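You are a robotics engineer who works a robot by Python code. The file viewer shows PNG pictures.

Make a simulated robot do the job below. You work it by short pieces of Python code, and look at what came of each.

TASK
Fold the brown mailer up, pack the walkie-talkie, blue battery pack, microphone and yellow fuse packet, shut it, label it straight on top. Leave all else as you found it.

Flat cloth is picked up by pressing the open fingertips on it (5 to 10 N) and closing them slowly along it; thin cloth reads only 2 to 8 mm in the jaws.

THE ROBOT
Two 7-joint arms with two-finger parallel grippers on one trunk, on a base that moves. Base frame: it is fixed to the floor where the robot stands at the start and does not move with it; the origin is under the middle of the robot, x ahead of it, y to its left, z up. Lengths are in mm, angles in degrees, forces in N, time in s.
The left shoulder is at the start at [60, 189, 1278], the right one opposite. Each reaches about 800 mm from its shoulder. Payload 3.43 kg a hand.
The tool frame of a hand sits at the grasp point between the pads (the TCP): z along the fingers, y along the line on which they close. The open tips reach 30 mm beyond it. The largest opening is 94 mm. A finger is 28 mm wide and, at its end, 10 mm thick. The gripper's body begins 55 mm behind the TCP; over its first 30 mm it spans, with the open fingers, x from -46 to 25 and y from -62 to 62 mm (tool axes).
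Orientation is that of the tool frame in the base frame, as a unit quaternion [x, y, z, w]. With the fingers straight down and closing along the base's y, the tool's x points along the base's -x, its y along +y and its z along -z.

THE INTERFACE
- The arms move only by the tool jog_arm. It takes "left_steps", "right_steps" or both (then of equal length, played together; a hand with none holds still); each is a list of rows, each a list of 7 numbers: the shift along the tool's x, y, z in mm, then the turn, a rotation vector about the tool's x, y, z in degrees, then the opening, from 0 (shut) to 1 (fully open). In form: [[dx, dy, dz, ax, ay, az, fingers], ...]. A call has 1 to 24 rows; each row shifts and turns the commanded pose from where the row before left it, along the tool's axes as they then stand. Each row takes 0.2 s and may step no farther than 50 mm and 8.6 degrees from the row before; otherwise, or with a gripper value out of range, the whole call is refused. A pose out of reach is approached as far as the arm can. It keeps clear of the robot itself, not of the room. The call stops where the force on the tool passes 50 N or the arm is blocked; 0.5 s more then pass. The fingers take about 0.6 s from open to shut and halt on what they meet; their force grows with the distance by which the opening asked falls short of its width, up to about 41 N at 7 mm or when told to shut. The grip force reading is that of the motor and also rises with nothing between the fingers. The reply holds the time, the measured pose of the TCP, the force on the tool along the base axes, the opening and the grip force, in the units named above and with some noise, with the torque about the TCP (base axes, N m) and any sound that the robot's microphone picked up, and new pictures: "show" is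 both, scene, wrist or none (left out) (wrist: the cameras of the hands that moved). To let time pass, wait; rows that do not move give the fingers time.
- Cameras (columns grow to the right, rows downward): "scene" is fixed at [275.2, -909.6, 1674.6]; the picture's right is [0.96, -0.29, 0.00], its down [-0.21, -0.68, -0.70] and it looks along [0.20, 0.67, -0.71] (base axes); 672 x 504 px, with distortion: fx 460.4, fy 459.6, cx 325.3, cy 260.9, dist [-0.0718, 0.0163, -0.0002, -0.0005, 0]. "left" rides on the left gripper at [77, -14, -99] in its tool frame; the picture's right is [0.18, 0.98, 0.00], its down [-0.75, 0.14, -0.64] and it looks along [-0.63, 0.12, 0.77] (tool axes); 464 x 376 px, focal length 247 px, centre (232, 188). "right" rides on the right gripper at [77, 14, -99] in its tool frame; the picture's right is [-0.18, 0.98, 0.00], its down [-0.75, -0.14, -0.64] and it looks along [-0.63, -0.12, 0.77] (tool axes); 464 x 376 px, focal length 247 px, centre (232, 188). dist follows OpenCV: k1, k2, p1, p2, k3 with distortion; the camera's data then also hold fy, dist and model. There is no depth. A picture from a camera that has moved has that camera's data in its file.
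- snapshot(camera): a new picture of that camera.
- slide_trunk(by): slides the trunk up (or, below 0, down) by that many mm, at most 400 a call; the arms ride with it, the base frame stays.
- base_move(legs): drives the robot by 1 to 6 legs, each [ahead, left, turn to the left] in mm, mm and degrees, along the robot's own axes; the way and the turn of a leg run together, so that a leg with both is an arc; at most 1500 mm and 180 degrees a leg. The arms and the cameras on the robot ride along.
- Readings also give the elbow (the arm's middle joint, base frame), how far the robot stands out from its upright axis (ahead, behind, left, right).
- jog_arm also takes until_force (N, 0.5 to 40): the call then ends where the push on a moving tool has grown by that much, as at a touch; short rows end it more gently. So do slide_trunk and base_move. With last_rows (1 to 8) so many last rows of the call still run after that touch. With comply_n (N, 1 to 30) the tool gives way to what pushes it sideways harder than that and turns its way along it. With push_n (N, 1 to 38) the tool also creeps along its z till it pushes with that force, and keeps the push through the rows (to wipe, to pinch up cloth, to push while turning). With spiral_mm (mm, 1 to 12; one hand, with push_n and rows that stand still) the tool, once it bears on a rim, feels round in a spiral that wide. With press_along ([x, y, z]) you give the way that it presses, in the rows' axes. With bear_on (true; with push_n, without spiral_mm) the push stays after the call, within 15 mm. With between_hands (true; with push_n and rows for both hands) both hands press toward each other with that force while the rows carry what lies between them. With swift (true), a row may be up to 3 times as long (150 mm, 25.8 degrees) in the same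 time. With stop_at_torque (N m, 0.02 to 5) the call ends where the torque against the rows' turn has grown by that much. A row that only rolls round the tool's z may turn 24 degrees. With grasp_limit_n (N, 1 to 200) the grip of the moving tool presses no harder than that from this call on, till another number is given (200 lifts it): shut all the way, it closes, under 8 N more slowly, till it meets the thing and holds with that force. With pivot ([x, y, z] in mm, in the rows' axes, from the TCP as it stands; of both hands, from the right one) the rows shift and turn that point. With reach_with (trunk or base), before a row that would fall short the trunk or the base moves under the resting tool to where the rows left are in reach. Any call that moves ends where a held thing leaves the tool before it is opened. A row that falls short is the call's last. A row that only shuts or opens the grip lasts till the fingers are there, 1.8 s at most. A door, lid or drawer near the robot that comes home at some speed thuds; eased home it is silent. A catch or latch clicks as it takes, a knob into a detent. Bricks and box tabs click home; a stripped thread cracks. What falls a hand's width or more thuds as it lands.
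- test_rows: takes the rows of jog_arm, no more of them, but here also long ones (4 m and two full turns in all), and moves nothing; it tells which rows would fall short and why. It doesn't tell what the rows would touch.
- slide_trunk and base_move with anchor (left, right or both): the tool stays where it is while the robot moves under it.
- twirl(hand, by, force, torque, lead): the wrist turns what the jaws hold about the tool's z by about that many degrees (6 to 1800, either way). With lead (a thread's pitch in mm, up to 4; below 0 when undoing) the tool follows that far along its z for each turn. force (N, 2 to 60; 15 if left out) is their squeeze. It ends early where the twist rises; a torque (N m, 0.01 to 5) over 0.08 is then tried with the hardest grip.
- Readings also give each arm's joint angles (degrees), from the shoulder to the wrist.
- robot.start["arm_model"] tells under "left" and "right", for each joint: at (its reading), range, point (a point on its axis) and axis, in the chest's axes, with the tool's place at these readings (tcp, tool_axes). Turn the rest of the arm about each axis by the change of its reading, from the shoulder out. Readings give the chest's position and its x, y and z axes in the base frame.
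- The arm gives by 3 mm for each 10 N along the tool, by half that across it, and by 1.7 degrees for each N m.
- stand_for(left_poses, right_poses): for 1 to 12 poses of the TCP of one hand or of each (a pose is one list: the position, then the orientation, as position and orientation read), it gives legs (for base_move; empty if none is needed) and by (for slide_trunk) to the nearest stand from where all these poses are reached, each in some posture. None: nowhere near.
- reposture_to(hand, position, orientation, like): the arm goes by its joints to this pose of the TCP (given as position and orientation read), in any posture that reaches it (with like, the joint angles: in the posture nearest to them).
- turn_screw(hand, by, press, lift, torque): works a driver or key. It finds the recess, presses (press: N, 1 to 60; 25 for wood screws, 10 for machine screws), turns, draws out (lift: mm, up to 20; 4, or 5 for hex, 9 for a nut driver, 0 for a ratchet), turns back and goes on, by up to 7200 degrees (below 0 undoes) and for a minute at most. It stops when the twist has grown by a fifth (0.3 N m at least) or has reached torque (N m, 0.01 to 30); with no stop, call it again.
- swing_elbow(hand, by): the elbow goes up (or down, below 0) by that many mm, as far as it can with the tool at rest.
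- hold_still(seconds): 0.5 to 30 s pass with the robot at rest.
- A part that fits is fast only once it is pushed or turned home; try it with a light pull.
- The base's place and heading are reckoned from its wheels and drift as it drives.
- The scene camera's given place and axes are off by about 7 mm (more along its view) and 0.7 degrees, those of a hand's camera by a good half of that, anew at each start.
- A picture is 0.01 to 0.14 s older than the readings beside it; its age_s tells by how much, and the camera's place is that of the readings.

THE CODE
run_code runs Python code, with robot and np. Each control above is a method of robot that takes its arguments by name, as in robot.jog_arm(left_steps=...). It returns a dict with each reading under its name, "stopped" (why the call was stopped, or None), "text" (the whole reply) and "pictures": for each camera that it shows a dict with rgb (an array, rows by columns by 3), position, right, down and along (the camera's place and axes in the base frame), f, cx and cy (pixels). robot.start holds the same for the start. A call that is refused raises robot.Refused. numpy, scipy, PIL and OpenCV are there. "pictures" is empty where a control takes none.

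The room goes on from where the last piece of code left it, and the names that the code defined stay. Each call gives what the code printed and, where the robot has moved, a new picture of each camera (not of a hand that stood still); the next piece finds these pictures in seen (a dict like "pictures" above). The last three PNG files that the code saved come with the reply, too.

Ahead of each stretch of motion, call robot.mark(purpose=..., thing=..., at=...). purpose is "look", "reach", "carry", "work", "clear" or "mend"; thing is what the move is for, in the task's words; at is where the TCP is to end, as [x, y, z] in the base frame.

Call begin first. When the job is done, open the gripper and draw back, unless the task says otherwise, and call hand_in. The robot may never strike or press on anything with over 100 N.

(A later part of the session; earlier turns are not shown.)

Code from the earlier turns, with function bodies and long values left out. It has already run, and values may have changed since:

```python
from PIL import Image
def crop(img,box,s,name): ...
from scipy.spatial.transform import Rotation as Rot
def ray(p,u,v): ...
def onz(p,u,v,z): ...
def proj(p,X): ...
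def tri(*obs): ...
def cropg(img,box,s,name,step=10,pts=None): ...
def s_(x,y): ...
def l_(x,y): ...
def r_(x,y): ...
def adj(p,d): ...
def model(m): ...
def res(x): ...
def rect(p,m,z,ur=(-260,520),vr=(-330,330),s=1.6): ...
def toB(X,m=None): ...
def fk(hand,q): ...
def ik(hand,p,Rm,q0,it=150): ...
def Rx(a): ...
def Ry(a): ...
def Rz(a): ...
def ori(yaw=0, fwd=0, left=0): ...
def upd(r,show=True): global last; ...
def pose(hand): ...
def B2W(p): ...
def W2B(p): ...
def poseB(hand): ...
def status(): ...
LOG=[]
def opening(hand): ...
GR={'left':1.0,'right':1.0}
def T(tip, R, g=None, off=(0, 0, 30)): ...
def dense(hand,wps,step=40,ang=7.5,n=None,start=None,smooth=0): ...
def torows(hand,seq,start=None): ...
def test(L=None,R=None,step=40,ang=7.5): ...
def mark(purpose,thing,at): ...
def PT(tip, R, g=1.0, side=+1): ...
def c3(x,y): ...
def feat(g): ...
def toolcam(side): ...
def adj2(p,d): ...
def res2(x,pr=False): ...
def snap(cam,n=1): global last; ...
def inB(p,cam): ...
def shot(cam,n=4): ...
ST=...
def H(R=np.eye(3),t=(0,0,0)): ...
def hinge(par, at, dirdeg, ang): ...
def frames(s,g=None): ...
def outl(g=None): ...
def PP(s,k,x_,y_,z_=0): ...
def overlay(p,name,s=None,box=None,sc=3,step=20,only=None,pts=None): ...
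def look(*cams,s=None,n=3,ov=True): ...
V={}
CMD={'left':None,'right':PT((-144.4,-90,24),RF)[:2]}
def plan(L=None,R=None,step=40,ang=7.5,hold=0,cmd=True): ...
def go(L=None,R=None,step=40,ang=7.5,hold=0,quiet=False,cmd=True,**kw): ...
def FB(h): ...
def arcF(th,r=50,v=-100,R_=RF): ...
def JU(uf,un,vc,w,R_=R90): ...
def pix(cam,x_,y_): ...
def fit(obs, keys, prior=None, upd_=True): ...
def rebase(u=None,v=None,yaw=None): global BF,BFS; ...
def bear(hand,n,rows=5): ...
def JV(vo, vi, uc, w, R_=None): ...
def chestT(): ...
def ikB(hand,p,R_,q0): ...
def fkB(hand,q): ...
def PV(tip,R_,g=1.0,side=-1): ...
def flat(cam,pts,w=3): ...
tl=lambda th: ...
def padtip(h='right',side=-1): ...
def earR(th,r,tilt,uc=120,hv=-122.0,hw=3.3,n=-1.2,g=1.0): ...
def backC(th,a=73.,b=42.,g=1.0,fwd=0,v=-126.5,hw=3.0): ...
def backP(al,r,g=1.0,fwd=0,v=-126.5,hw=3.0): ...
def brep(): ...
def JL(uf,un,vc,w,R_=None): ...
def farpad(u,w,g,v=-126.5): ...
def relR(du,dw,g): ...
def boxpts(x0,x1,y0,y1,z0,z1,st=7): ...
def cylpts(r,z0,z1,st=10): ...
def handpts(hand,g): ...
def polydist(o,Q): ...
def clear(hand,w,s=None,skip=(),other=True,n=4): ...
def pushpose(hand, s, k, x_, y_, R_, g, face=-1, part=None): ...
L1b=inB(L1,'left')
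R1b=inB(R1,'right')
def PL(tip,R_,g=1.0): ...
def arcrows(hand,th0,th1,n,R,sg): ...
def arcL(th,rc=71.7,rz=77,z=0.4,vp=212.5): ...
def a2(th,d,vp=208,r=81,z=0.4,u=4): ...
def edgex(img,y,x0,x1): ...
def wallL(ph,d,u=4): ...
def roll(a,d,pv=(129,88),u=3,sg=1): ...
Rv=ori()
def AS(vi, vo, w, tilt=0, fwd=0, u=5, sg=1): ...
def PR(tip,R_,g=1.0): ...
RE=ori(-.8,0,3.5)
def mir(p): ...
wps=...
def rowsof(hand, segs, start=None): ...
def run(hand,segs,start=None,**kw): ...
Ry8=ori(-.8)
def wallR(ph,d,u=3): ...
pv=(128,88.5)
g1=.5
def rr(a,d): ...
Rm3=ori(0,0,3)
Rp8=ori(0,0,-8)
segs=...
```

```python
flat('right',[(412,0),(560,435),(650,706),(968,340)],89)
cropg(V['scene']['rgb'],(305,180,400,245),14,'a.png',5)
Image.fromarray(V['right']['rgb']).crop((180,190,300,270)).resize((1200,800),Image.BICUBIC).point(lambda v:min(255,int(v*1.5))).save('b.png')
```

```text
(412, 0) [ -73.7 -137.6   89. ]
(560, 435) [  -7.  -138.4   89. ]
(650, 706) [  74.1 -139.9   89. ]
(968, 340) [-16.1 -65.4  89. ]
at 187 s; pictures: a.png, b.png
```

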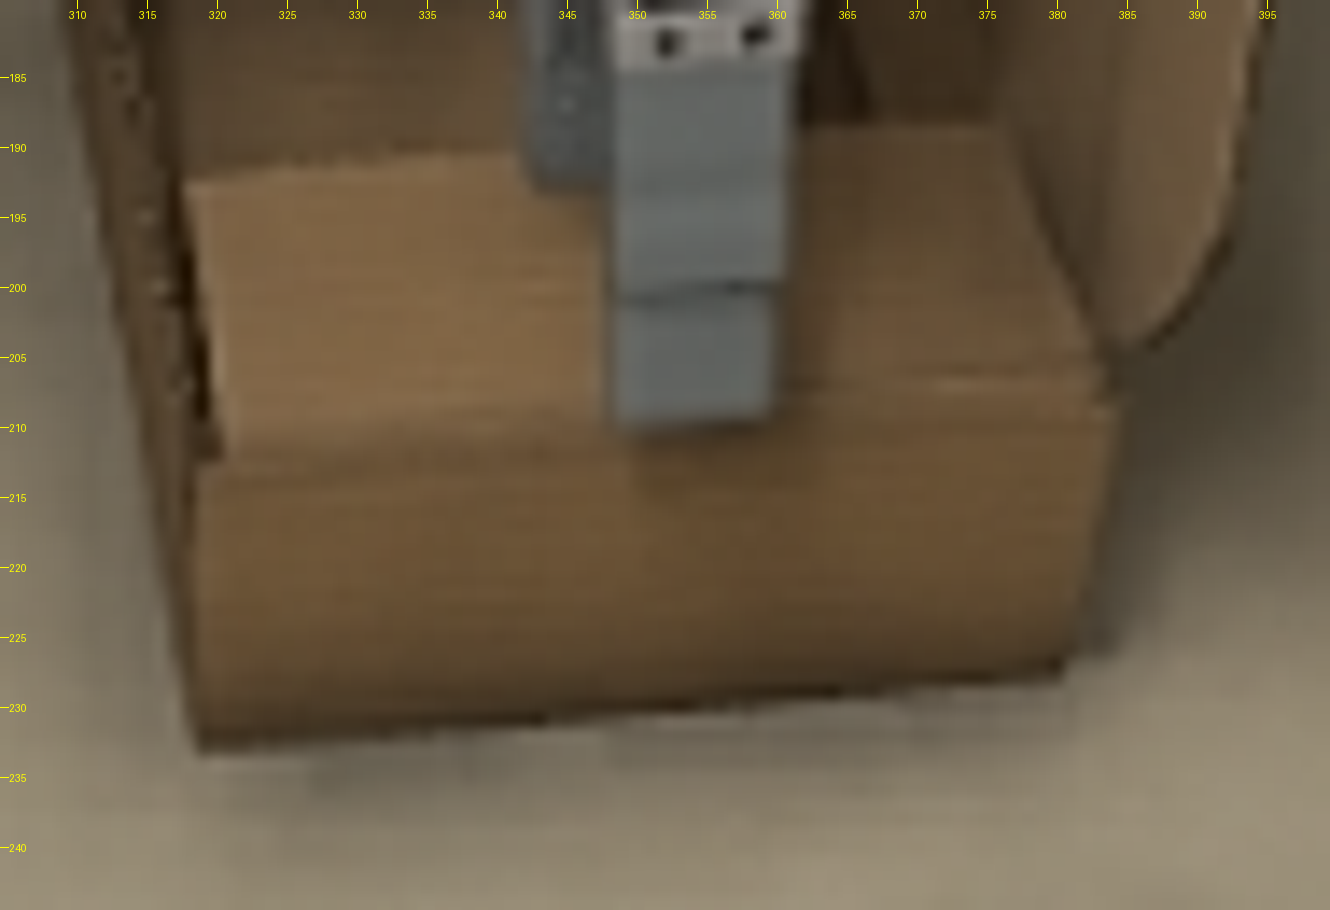

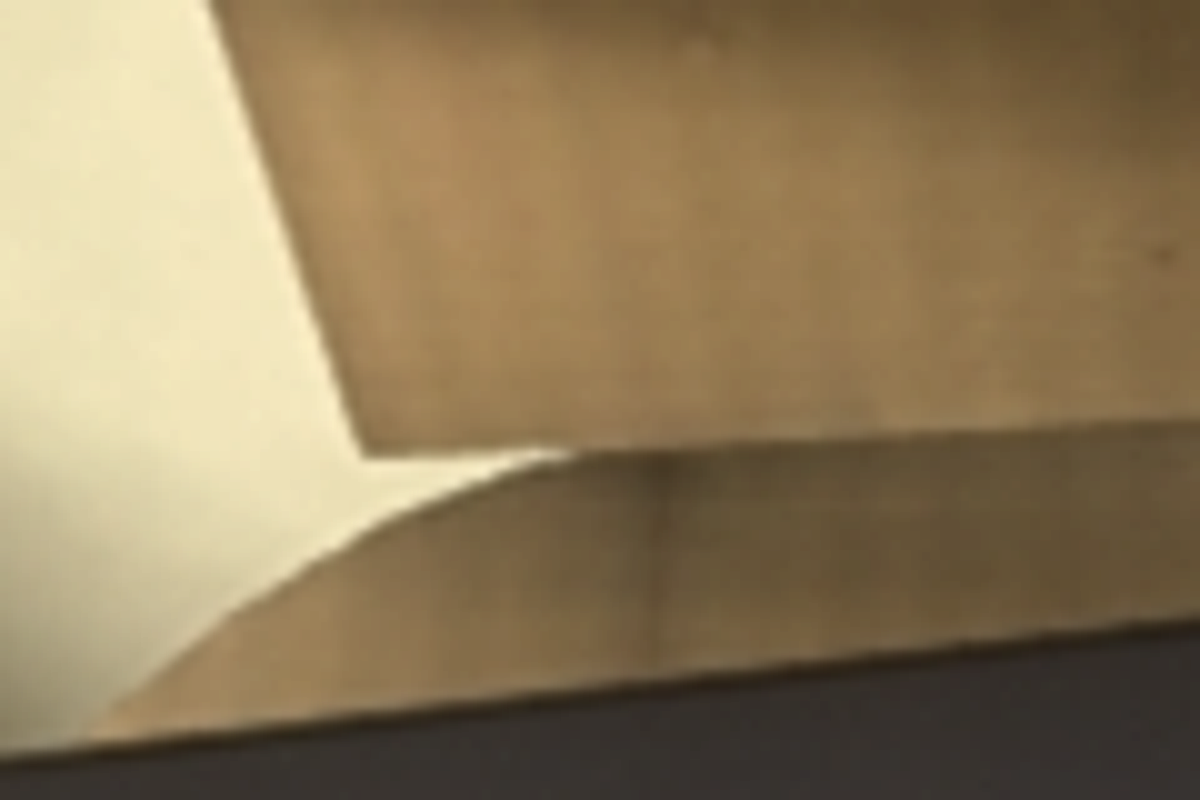

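```python
def AR(vi,vo,w,tilt=0,fwd=0,u=3): return AS(vi,vo,w,tilt,fwd,u,-1)
segs=[([AR(79.5,152.5,82,0)+(6,),AR(81,153,76,-6)+(6,),AR(89,144,71,-5)+(2.6,),AR(96,134,64,-3)+(3,),AR(98,131.8,53)+(7,),AR(102,131.2,42)+(7,),AR(109,132.8,34,.7,9,10),AR(115,134,27,1.6,18,20),AR(119,135.5,19,2.5,27,30)],7,5),0]
mark('work','right inner wall of the brown mailer',segs[0][0][-1][0])
r=run('right',segs,start=poseB('right'),grasp_limit_n=10)
p,R_=poseB('right');print('tip corner',p+R_@[14,0,30],'rail',p+R_@[25,0,-55])
ST.update(sR=89.5,pR=55,iR=125)
look('right','scene')
```

```text
right 17 rows, miss [-2.8 10.8 44.4] [ 6.  27.3  0.7]
t 189.4 stopped stopped in row 11 (right hand): the force on the tool passed its limit at 53 N (the readings are from after the stop); the commanded pose is now the measured one
left tcp [ 21.3 125.8  40.2] tip [ 33.4 126.   12.8] z [0.4, 0.01, -0.91] y [0.01, 1.0, 0.01] F [-3.7  0.8  6.2] w 14.0 gf 13.9 q [-8, 28, 90, 43, -124, 8, 137]
right tcp [  12.  -115.    96.8] tip [  11.9 -113.    66.9] z [-0.01, 0.07, -1.0] y [-0.01, 1.0, 0.07] F [ 1.9 -2.9  4.4] w 63.7 gf 9.1 q [-12, 53, 24, 80, 10, 23, -4]
  > right joints allow a turn about the tool's z of: [170.0, -170.0]
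  > stops so far: 2, the hardest at 62 N
  > stopped in row 11 (right hand): the force on the tool passed its limit at 53 N (the readings are from after the stop); the commanded pose is now the measured one
tip corner [  -2.1 -113.1   66.9] rail [ -12.7 -118.8  151.8]
at 190 s; hardest force stop 53 N; pictures: scene, right, left, a.png, b.png
```

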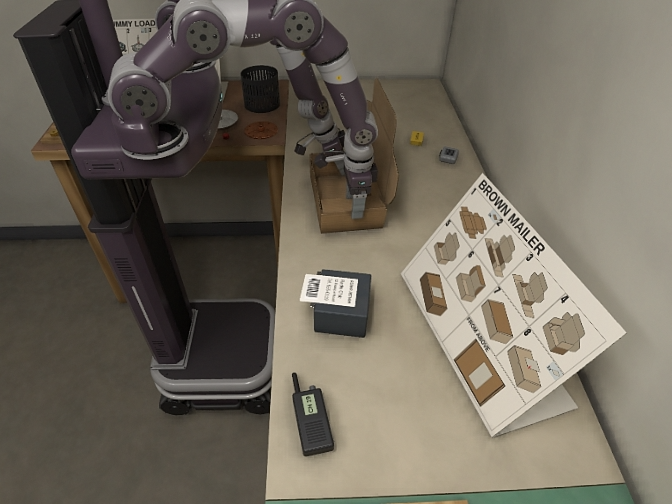

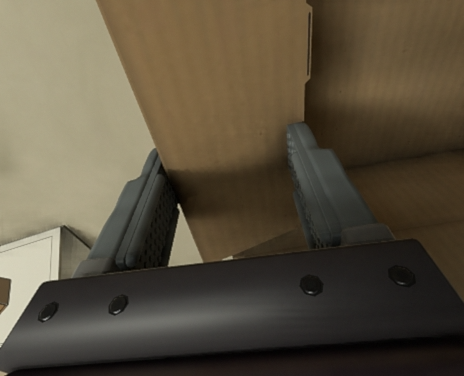

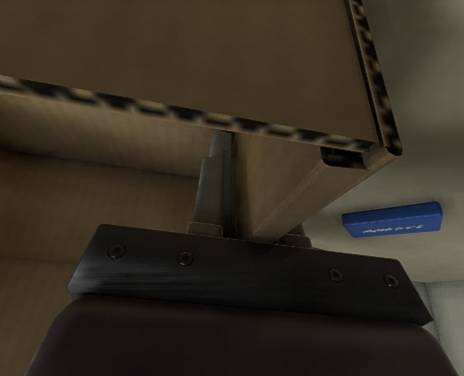

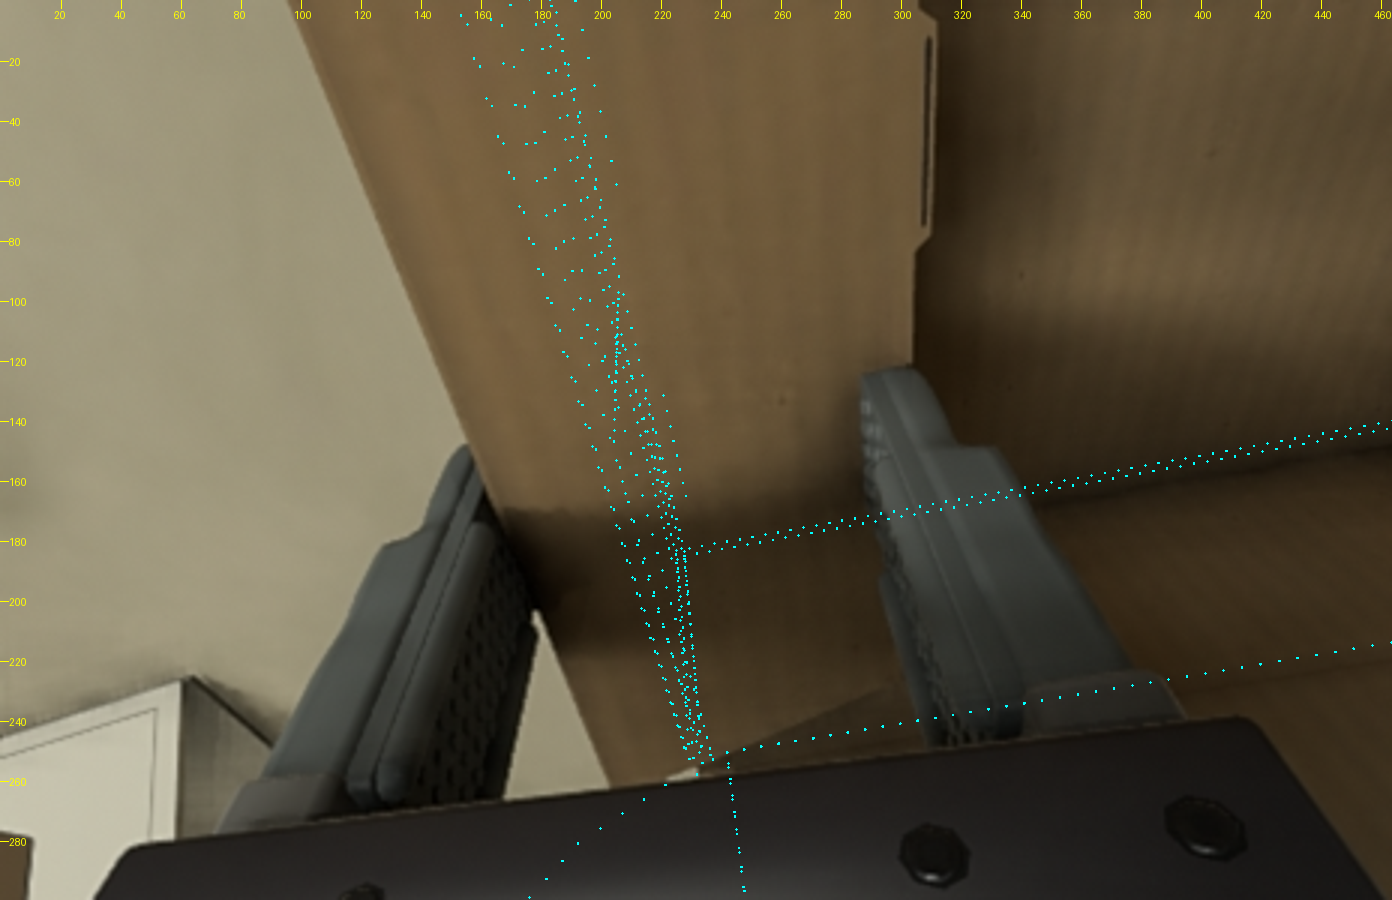

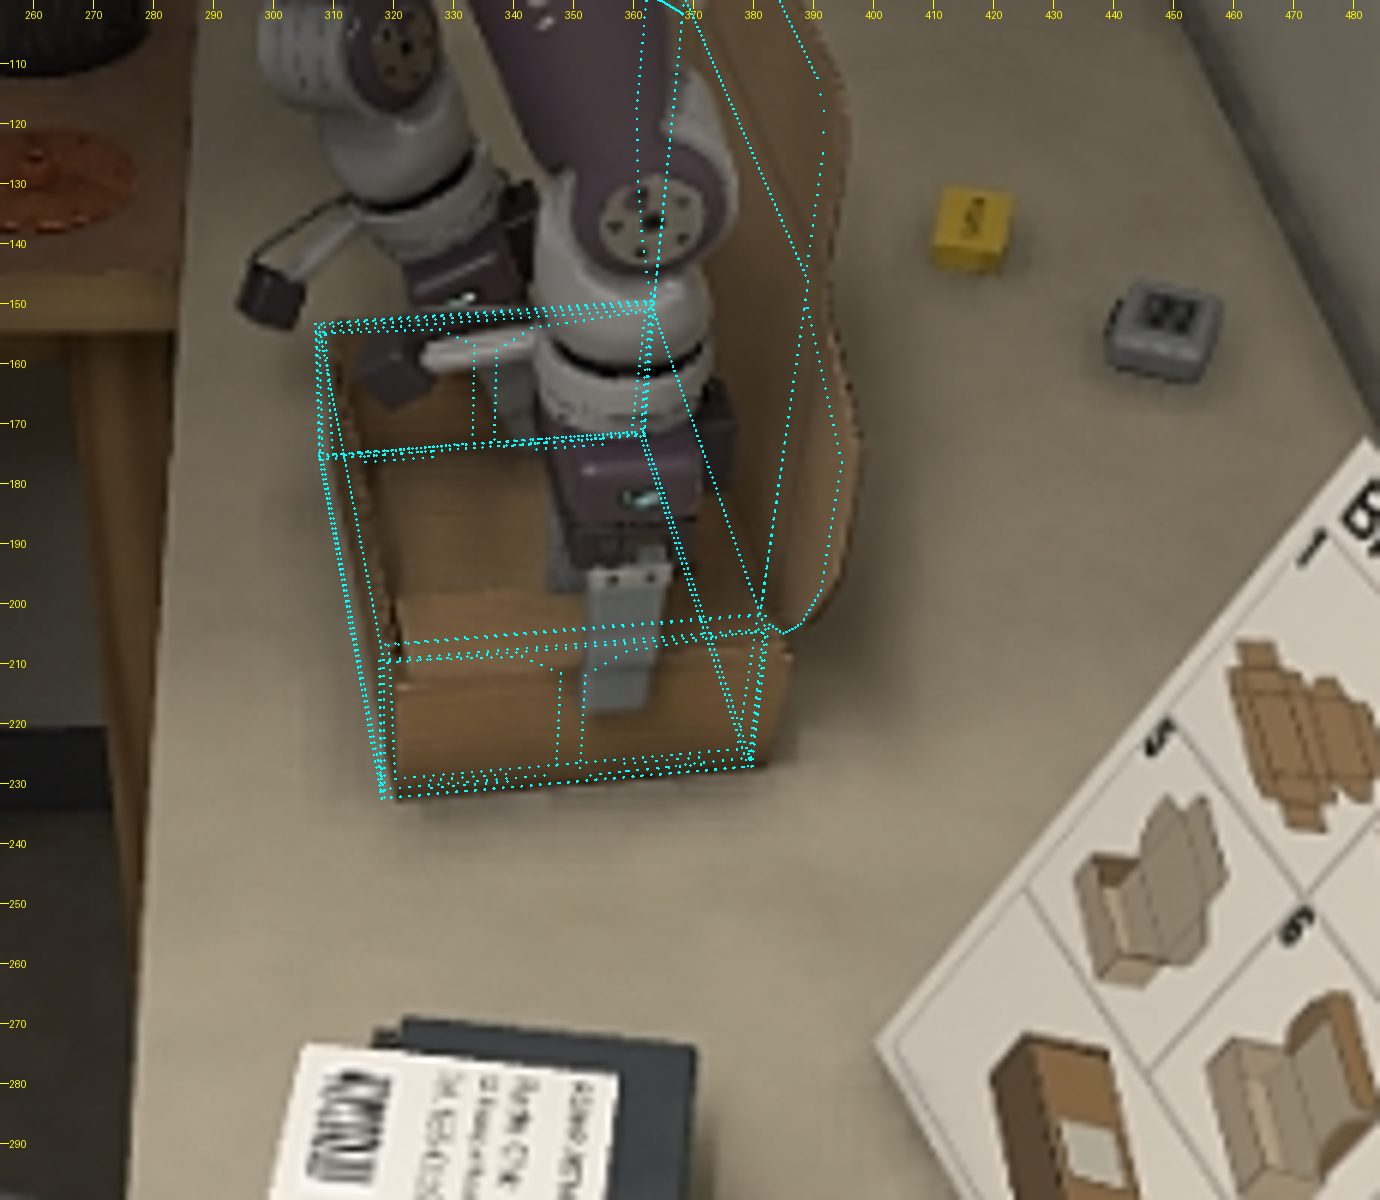

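```python
ST.update(u=7)
GR['right']=.68
segs=[([AR(84,142,73,-4,0,11)+(3,),AR(95,133.5,71,-3,0,10)+(1.2,),AR(97,132,62,-1,0,9)+(5,),AR(99,131.5,52,0,0,8)+(6,)],7,5)]
mark('mend','right inner wall of the brown mailer',segs[0][0][-1][0])
r=run('right',segs,start=poseB('right'),grasp_limit_n=30)
print(padtip('right',-1),padtip('right',1))
ST.update(sR=89.5,pR=22,iR=118)
look('right','scene')
```

```text
right 7 rows, miss [-0.6  0.1 -0.2] [-1.2 -0.4  0. ]
t 191.3 stopped None
left tcp [ 21.3 125.8  40.3] tip [ 33.4 126.1  12.9] z [0.4, 0.01, -0.91] y [0.01, 1.0, 0.02] F [-1.8  0.7 10.2] w 13.7 gf 13.5 q [-8, 29, 90, 43, -124, 8, 137]
right tcp [   7.4 -115.1   81.8] tip [   7.6 -115.8   51.8] z [0.01, -0.02, -1.0] y [0.0, 1.0, -0.02] F [ 1.7 -1.1  1.9] w 32.7 gf 2.3 q [-15, 55, 25, 79, -4, 21, 12]
  > right joints allow a turn about the tool's z of: [160.0, -180.0]
  > stops so far: 2, the hardest at 62 N
[   7.6 -132.1   52.2] [  7.6 -99.4  51.5]
at 191 s; pictures: scene, right, a.png, b.png
```

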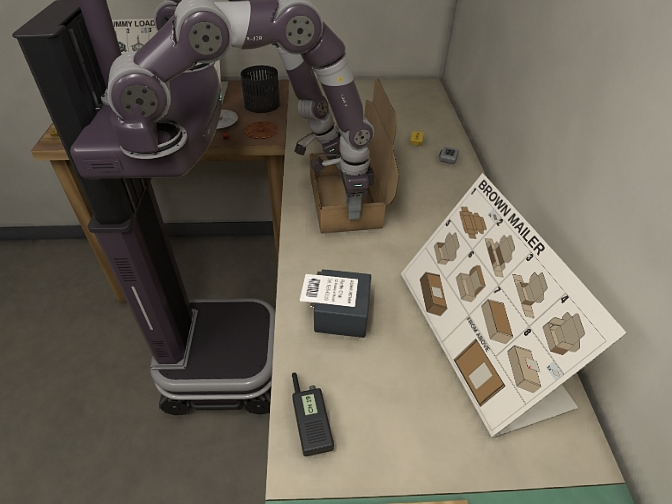

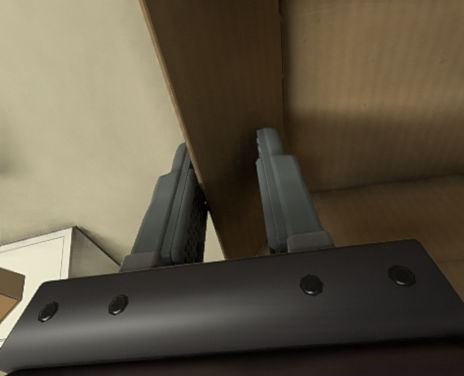

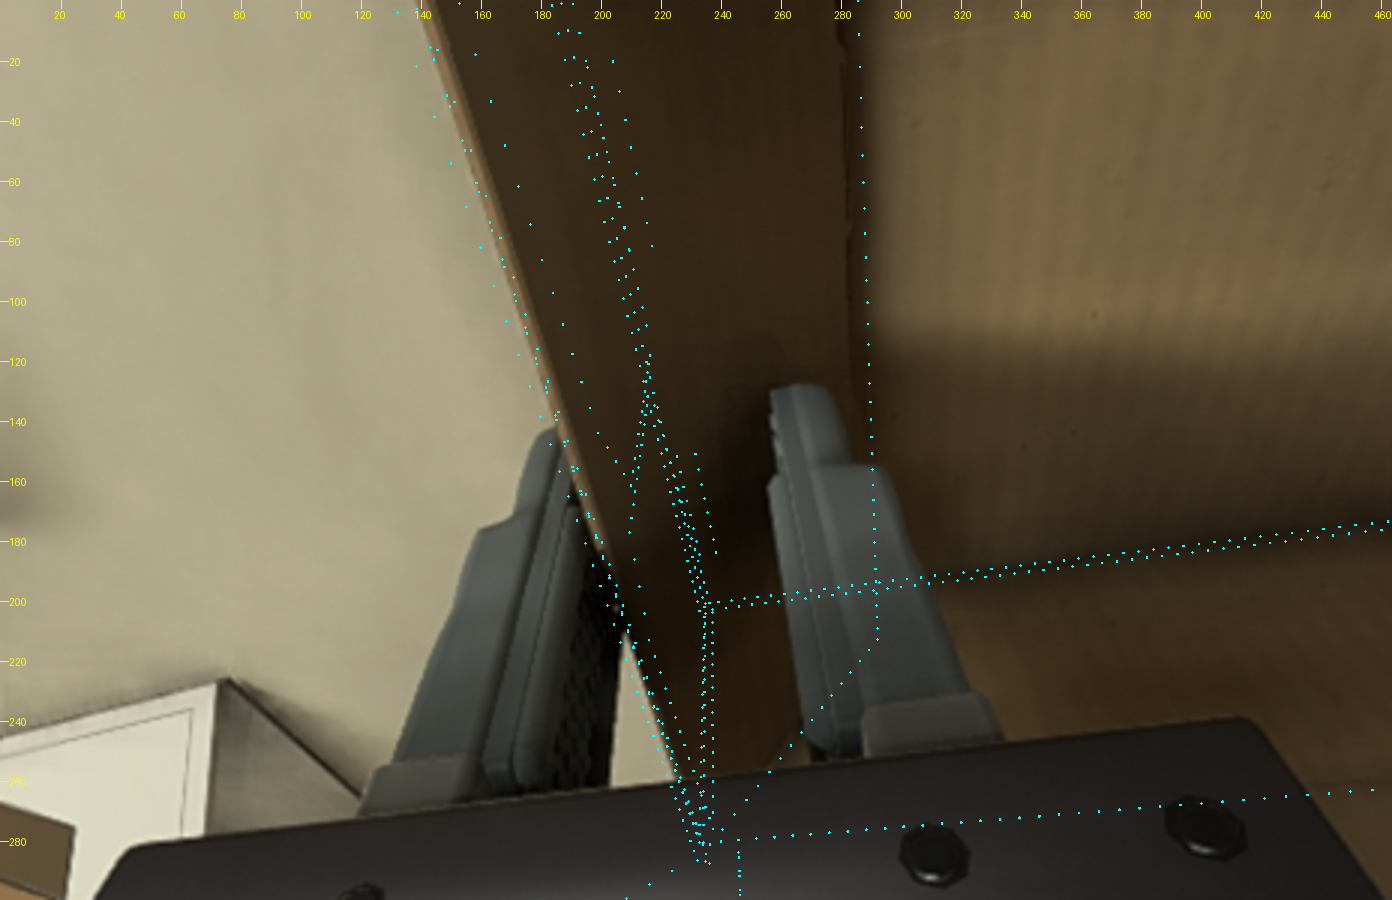

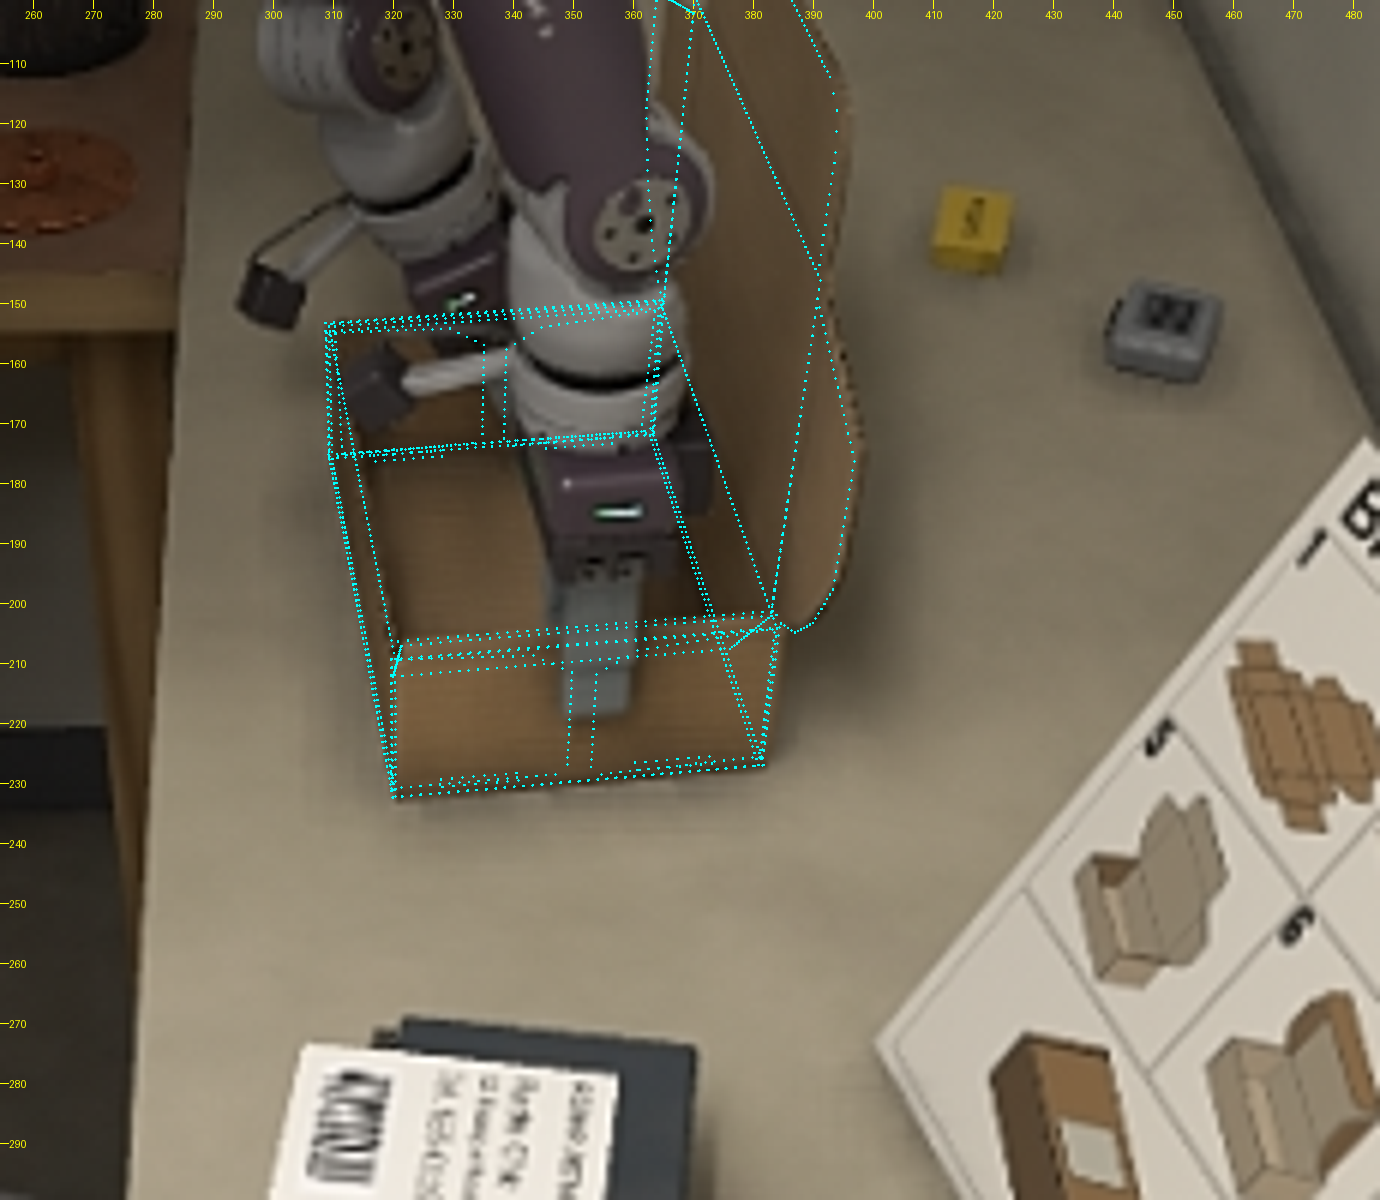

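```python
segs=[([AR(103,131.5,42,0,0,8)+(7,),AR(109,133,34,.7,9,15),AR(115,134.2,27,1.6,18,25),AR(119,135.5,19.5,2.5,27,35)],7,5)]
mark('work','right inner wall of the brown mailer',segs[0][0][-1][0])
r=run('right',segs)
if not r['stopped']: r=run('right',[0],grasp_limit_n=10)
p,R_=poseB('right');print('tip corner',p+R_@[14,0,30],'rail',p+R_@[25,0,-55])
ST.update(sR=89.5,pR=55,iR=125)
look('right','scene')
```

```text
right 7 rows, miss [-4.2  1.6 -0.4] [-0.8 -0.1 -0.2]
t 193.2 stopped None
left tcp [ 21.5 125.5  40.4] tip [ 33.6 125.8  13. ] z [0.41, 0.01, -0.91] y [0.01, 1.0, 0.02] F [-0.  -3.7 10.3] w 13.7 gf 13.4 q [-8, 29, 88, 44, -124, 8, 137]
right tcp [  15.6 -124.2   52.5] tip [  29.3 -125.8   25.8] z [0.46, -0.05, -0.89] y [0.0, 1.0, -0.06] F [-2.4  7.4  3.8] w 16.4 gf 4.0 q [-16, 29, 96, 27, -82, 7, 89]
  > right joints allow a turn about the tool's z of: [80.0, -340.0]
  > stops so far: 2, the hardest at 62 N
right 1 rows, miss [-4.3  0.9 -0.9] [-1.1 -0.2 -0.1]
t 194.2 stopped None
left tcp [ 22.3 125.7  41.6] tip [ 34.5 126.1  14.2] z [0.41, 0.01, -0.91] y [0.01, 1.0, 0.02] F [-0.1 -4.1  6.3] w 13.7 gf 13.0 q [-8, 29, 89, 43, -124, 8, 137]
right tcp [  15.6 -124.9   52. ] tip [  29.3 -126.6   25.4] z [0.46, -0.06, -0.89] y [0.0, 1.0, -0.06] F [-1.7  5.7  2.7] w 15.0 gf 8.8 q [-16, 30, 95, 28, -86, 8, 93]
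  > right joints allow a turn about the tool's z of: [80.0, -340.0]
  > stops so far: 2, the hardest at 62 N
tip corner [  16.8 -127.    19. ] rail [ -31.8 -122.6   89.4]
at 194 s; pictures: scene, right, a.png, b.png
```

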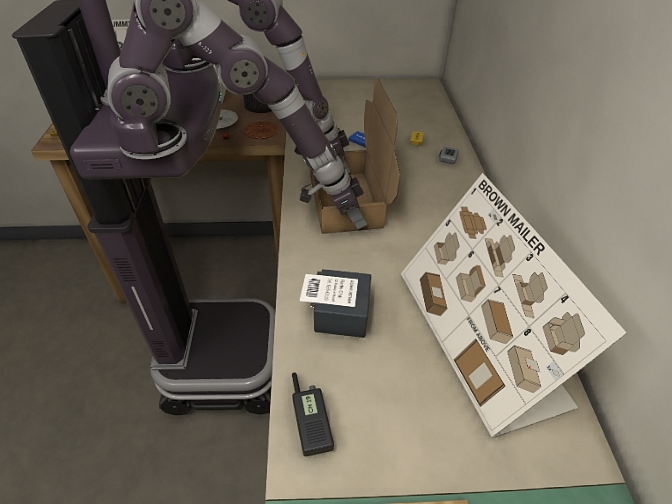

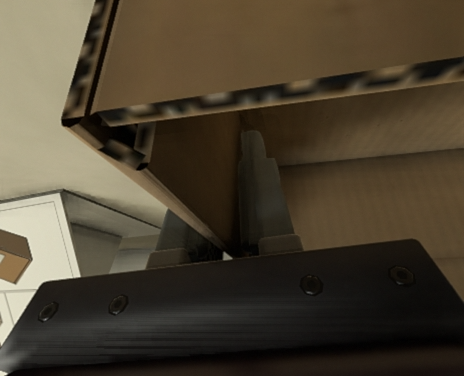

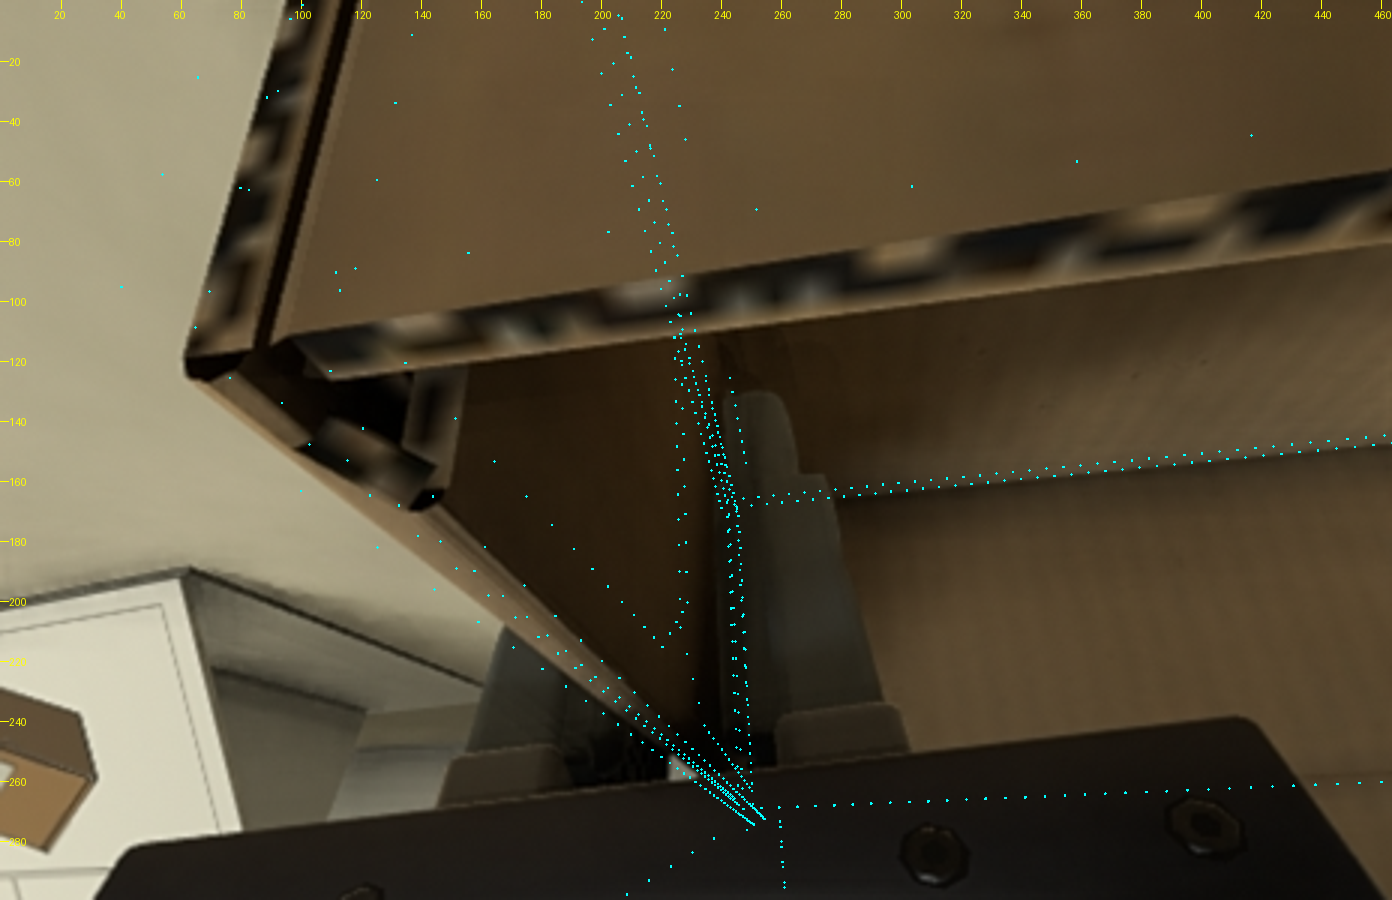

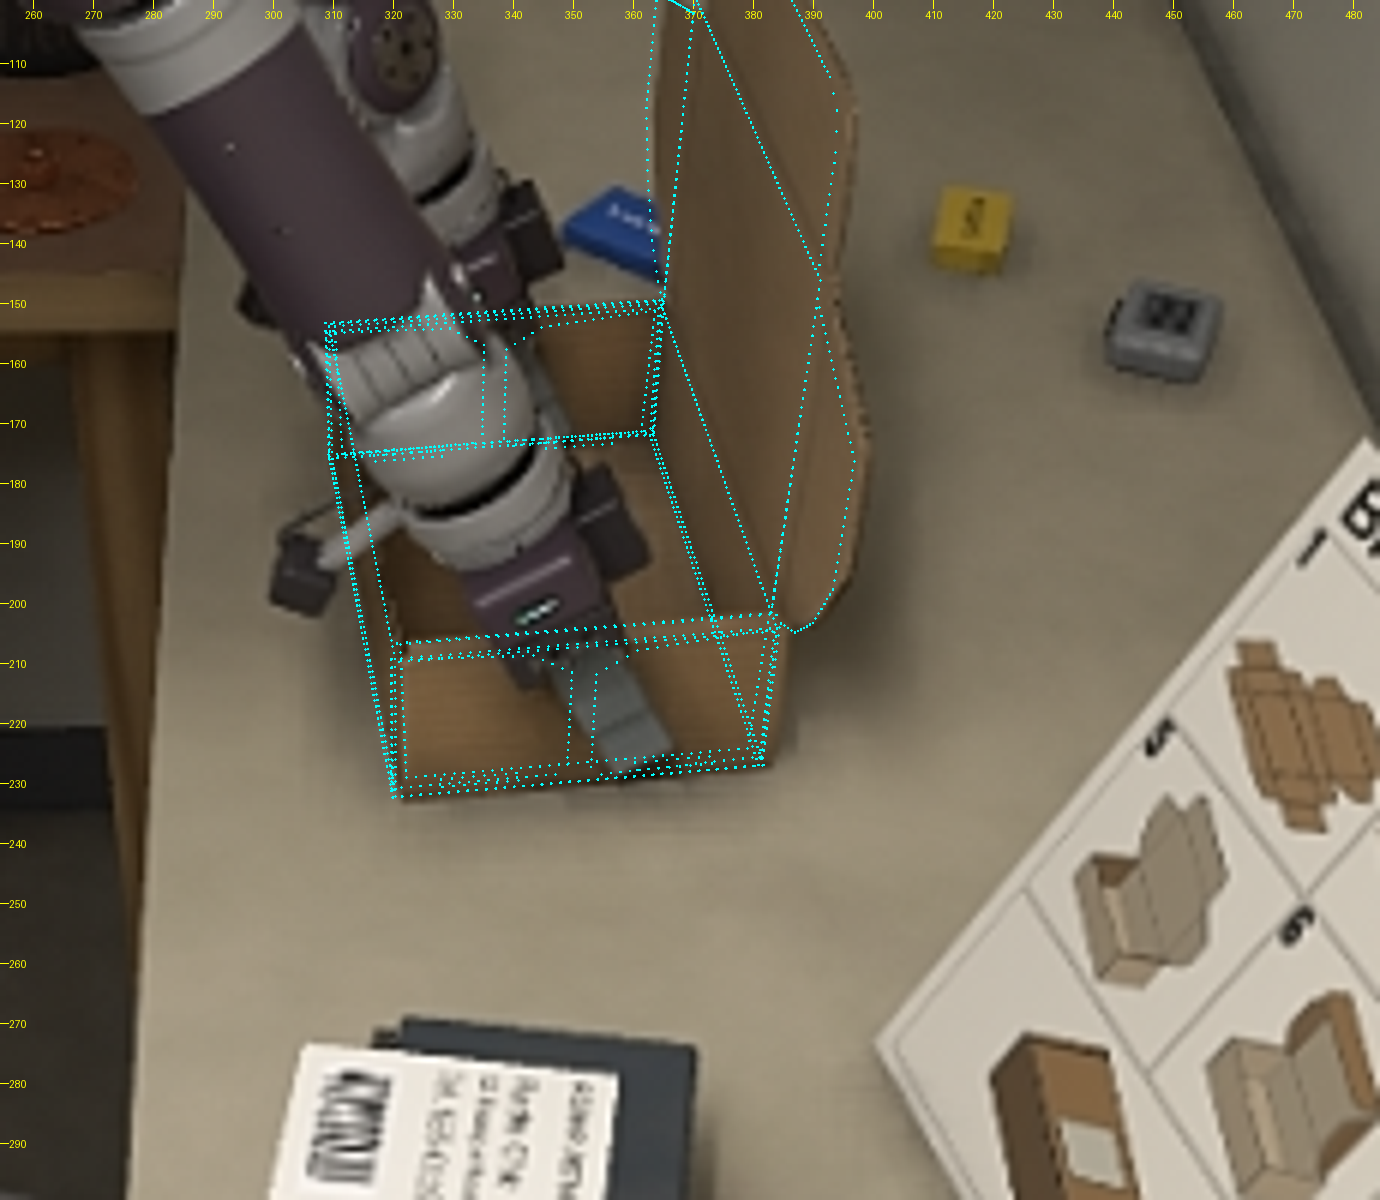

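```python
p,R_=poseB('right')
mark('work','tabs of the right inner wall',p+[0,0,-10])
r=upd(robot.jog_arm(right_steps=[[0,0,0,0,0,0,0]]*9,push_n=38,press_along=[float(v) for v in R_.T@[0,0,-1]],grasp_limit_n=9))
CMD['right']=None
p,R_=poseB('right');print('tip corner',p+R_@[14,0,30],'rail',p+R_@[25,0,-55])
q=shot('right',5)
Image.fromarray(q['rgb']).crop((30,100,290,290)).resize((1300,950),Image.BICUBIC).point(lambda v:int(255*min(1,v/150)**.7)).save('a.png')
```

```text
t 196.4 stopped None
left tcp [ 22.  125.9  41.8] tip [ 34.2 126.2  14.4] z [0.41, 0.01, -0.91] y [0.0, 1.0, 0.01] F [ 5.1 -5.6  2.6] w 13.7 gf 13.6 q [-8, 30, 88, 43, -124, 8, 137]
right tcp [  15.9 -125.1   41.2] tip [  29.  -126.7   14.3] z [0.44, -0.05, -0.9] y [0.01, 1.0, -0.06] F [-3.   2.2 39.6] w 15.5 gf 10.7 q [-16, 34, 92, 29, -84, 7, 92]
  > right joints allow a turn about the tool's z of: [80.0, -340.0]
  > heard: click, click
  > stops so far: 2, the hardest at 62 N
tip corner [  16.5 -127.     8.2] rail [ -30.7 -122.6   79.6]
at 197 s; pictures: scene, right, a.png
```

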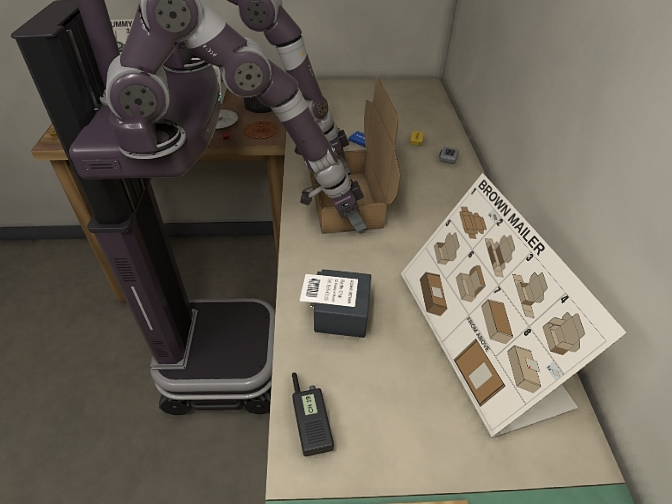

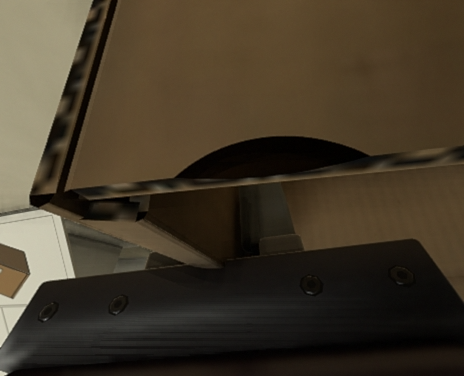

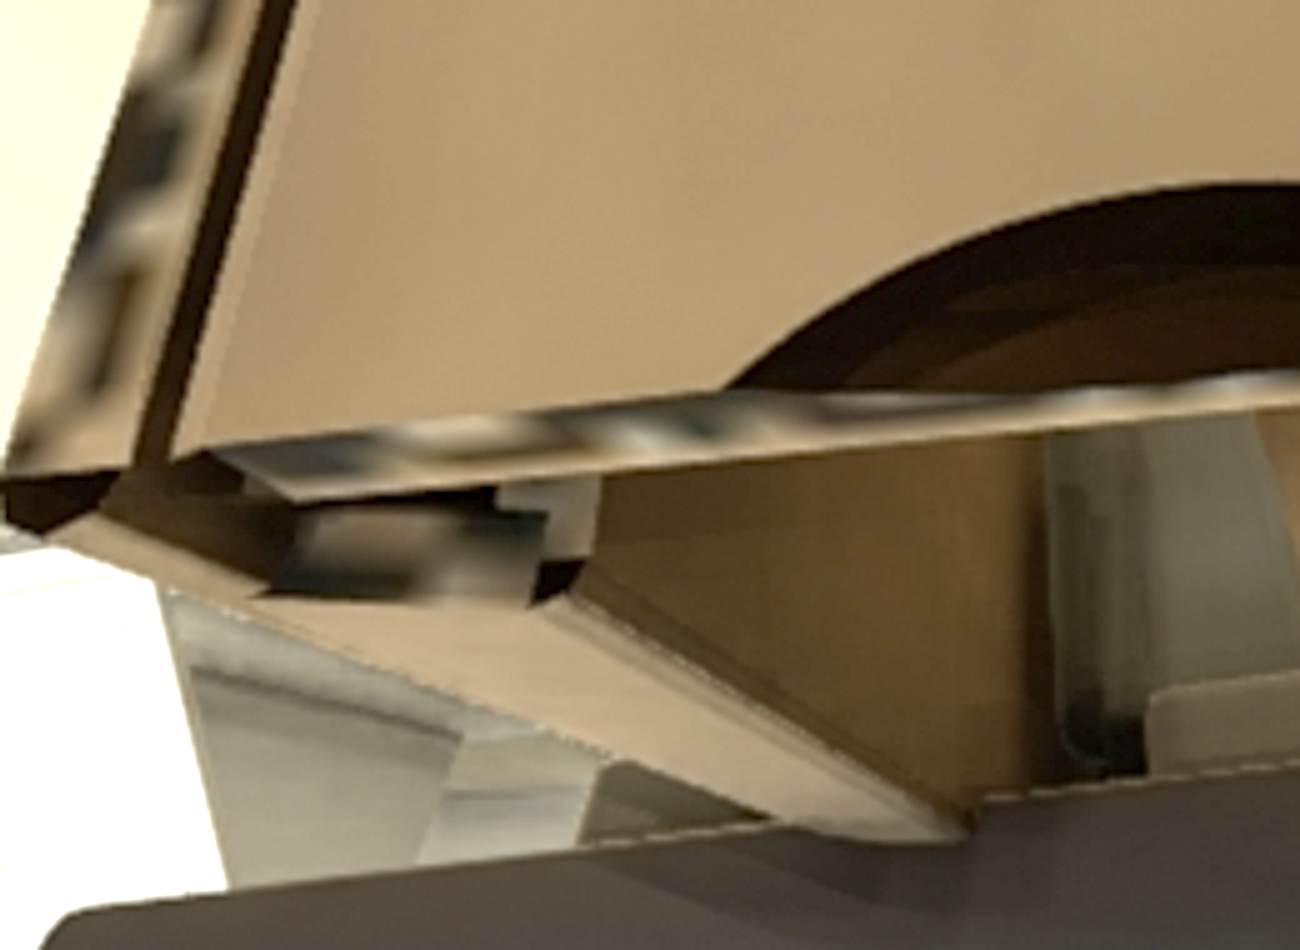

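```python
ST.update(sR=89.5,pR=84,iR=97,u=8.5,lid=-3)
nb=Rz(-6.5)@np.array([1,0,0.])
allp=[(i,q) for i,q in enumerate(LOG) if q['cam']!='scene']+[('L1b',L1b),('R1b',R1b)]
for i,q in allp:
    d=(q['position']-np.array([-168,0,0]))@nb
    if d<15: print(i,q.get('cam'),q['position'],round(d),np.round(q['along'],2))
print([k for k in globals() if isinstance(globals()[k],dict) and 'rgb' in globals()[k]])
print(robot.start['pictures'].keys())
for c in ('left','right'):
    q=robot.start['pictures'][c];print(c,q['position'],q['along'])
W=Image.new('RGB',(928,376));W.paste(Image.fromarray(robot.start['pictures']['left']['rgb']),(0,0));W.paste(Image.fromarray(robot.start['pictures']['right']['rgb']),(464,0));W.resize((1392,564)).save('a.png')
Image.fromarray(robot.start['pictures']['scene']['rgb']).resize((1344,1008),Image.BICUBIC).save('b.png')
```

```text
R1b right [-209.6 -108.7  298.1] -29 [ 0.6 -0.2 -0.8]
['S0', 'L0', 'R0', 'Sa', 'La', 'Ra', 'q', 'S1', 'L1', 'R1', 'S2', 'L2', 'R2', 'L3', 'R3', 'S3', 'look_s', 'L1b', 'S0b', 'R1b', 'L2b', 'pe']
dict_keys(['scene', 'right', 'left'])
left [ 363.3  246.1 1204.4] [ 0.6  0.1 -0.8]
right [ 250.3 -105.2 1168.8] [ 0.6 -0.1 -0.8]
at 197 s; pictures: a.png, b.png
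```

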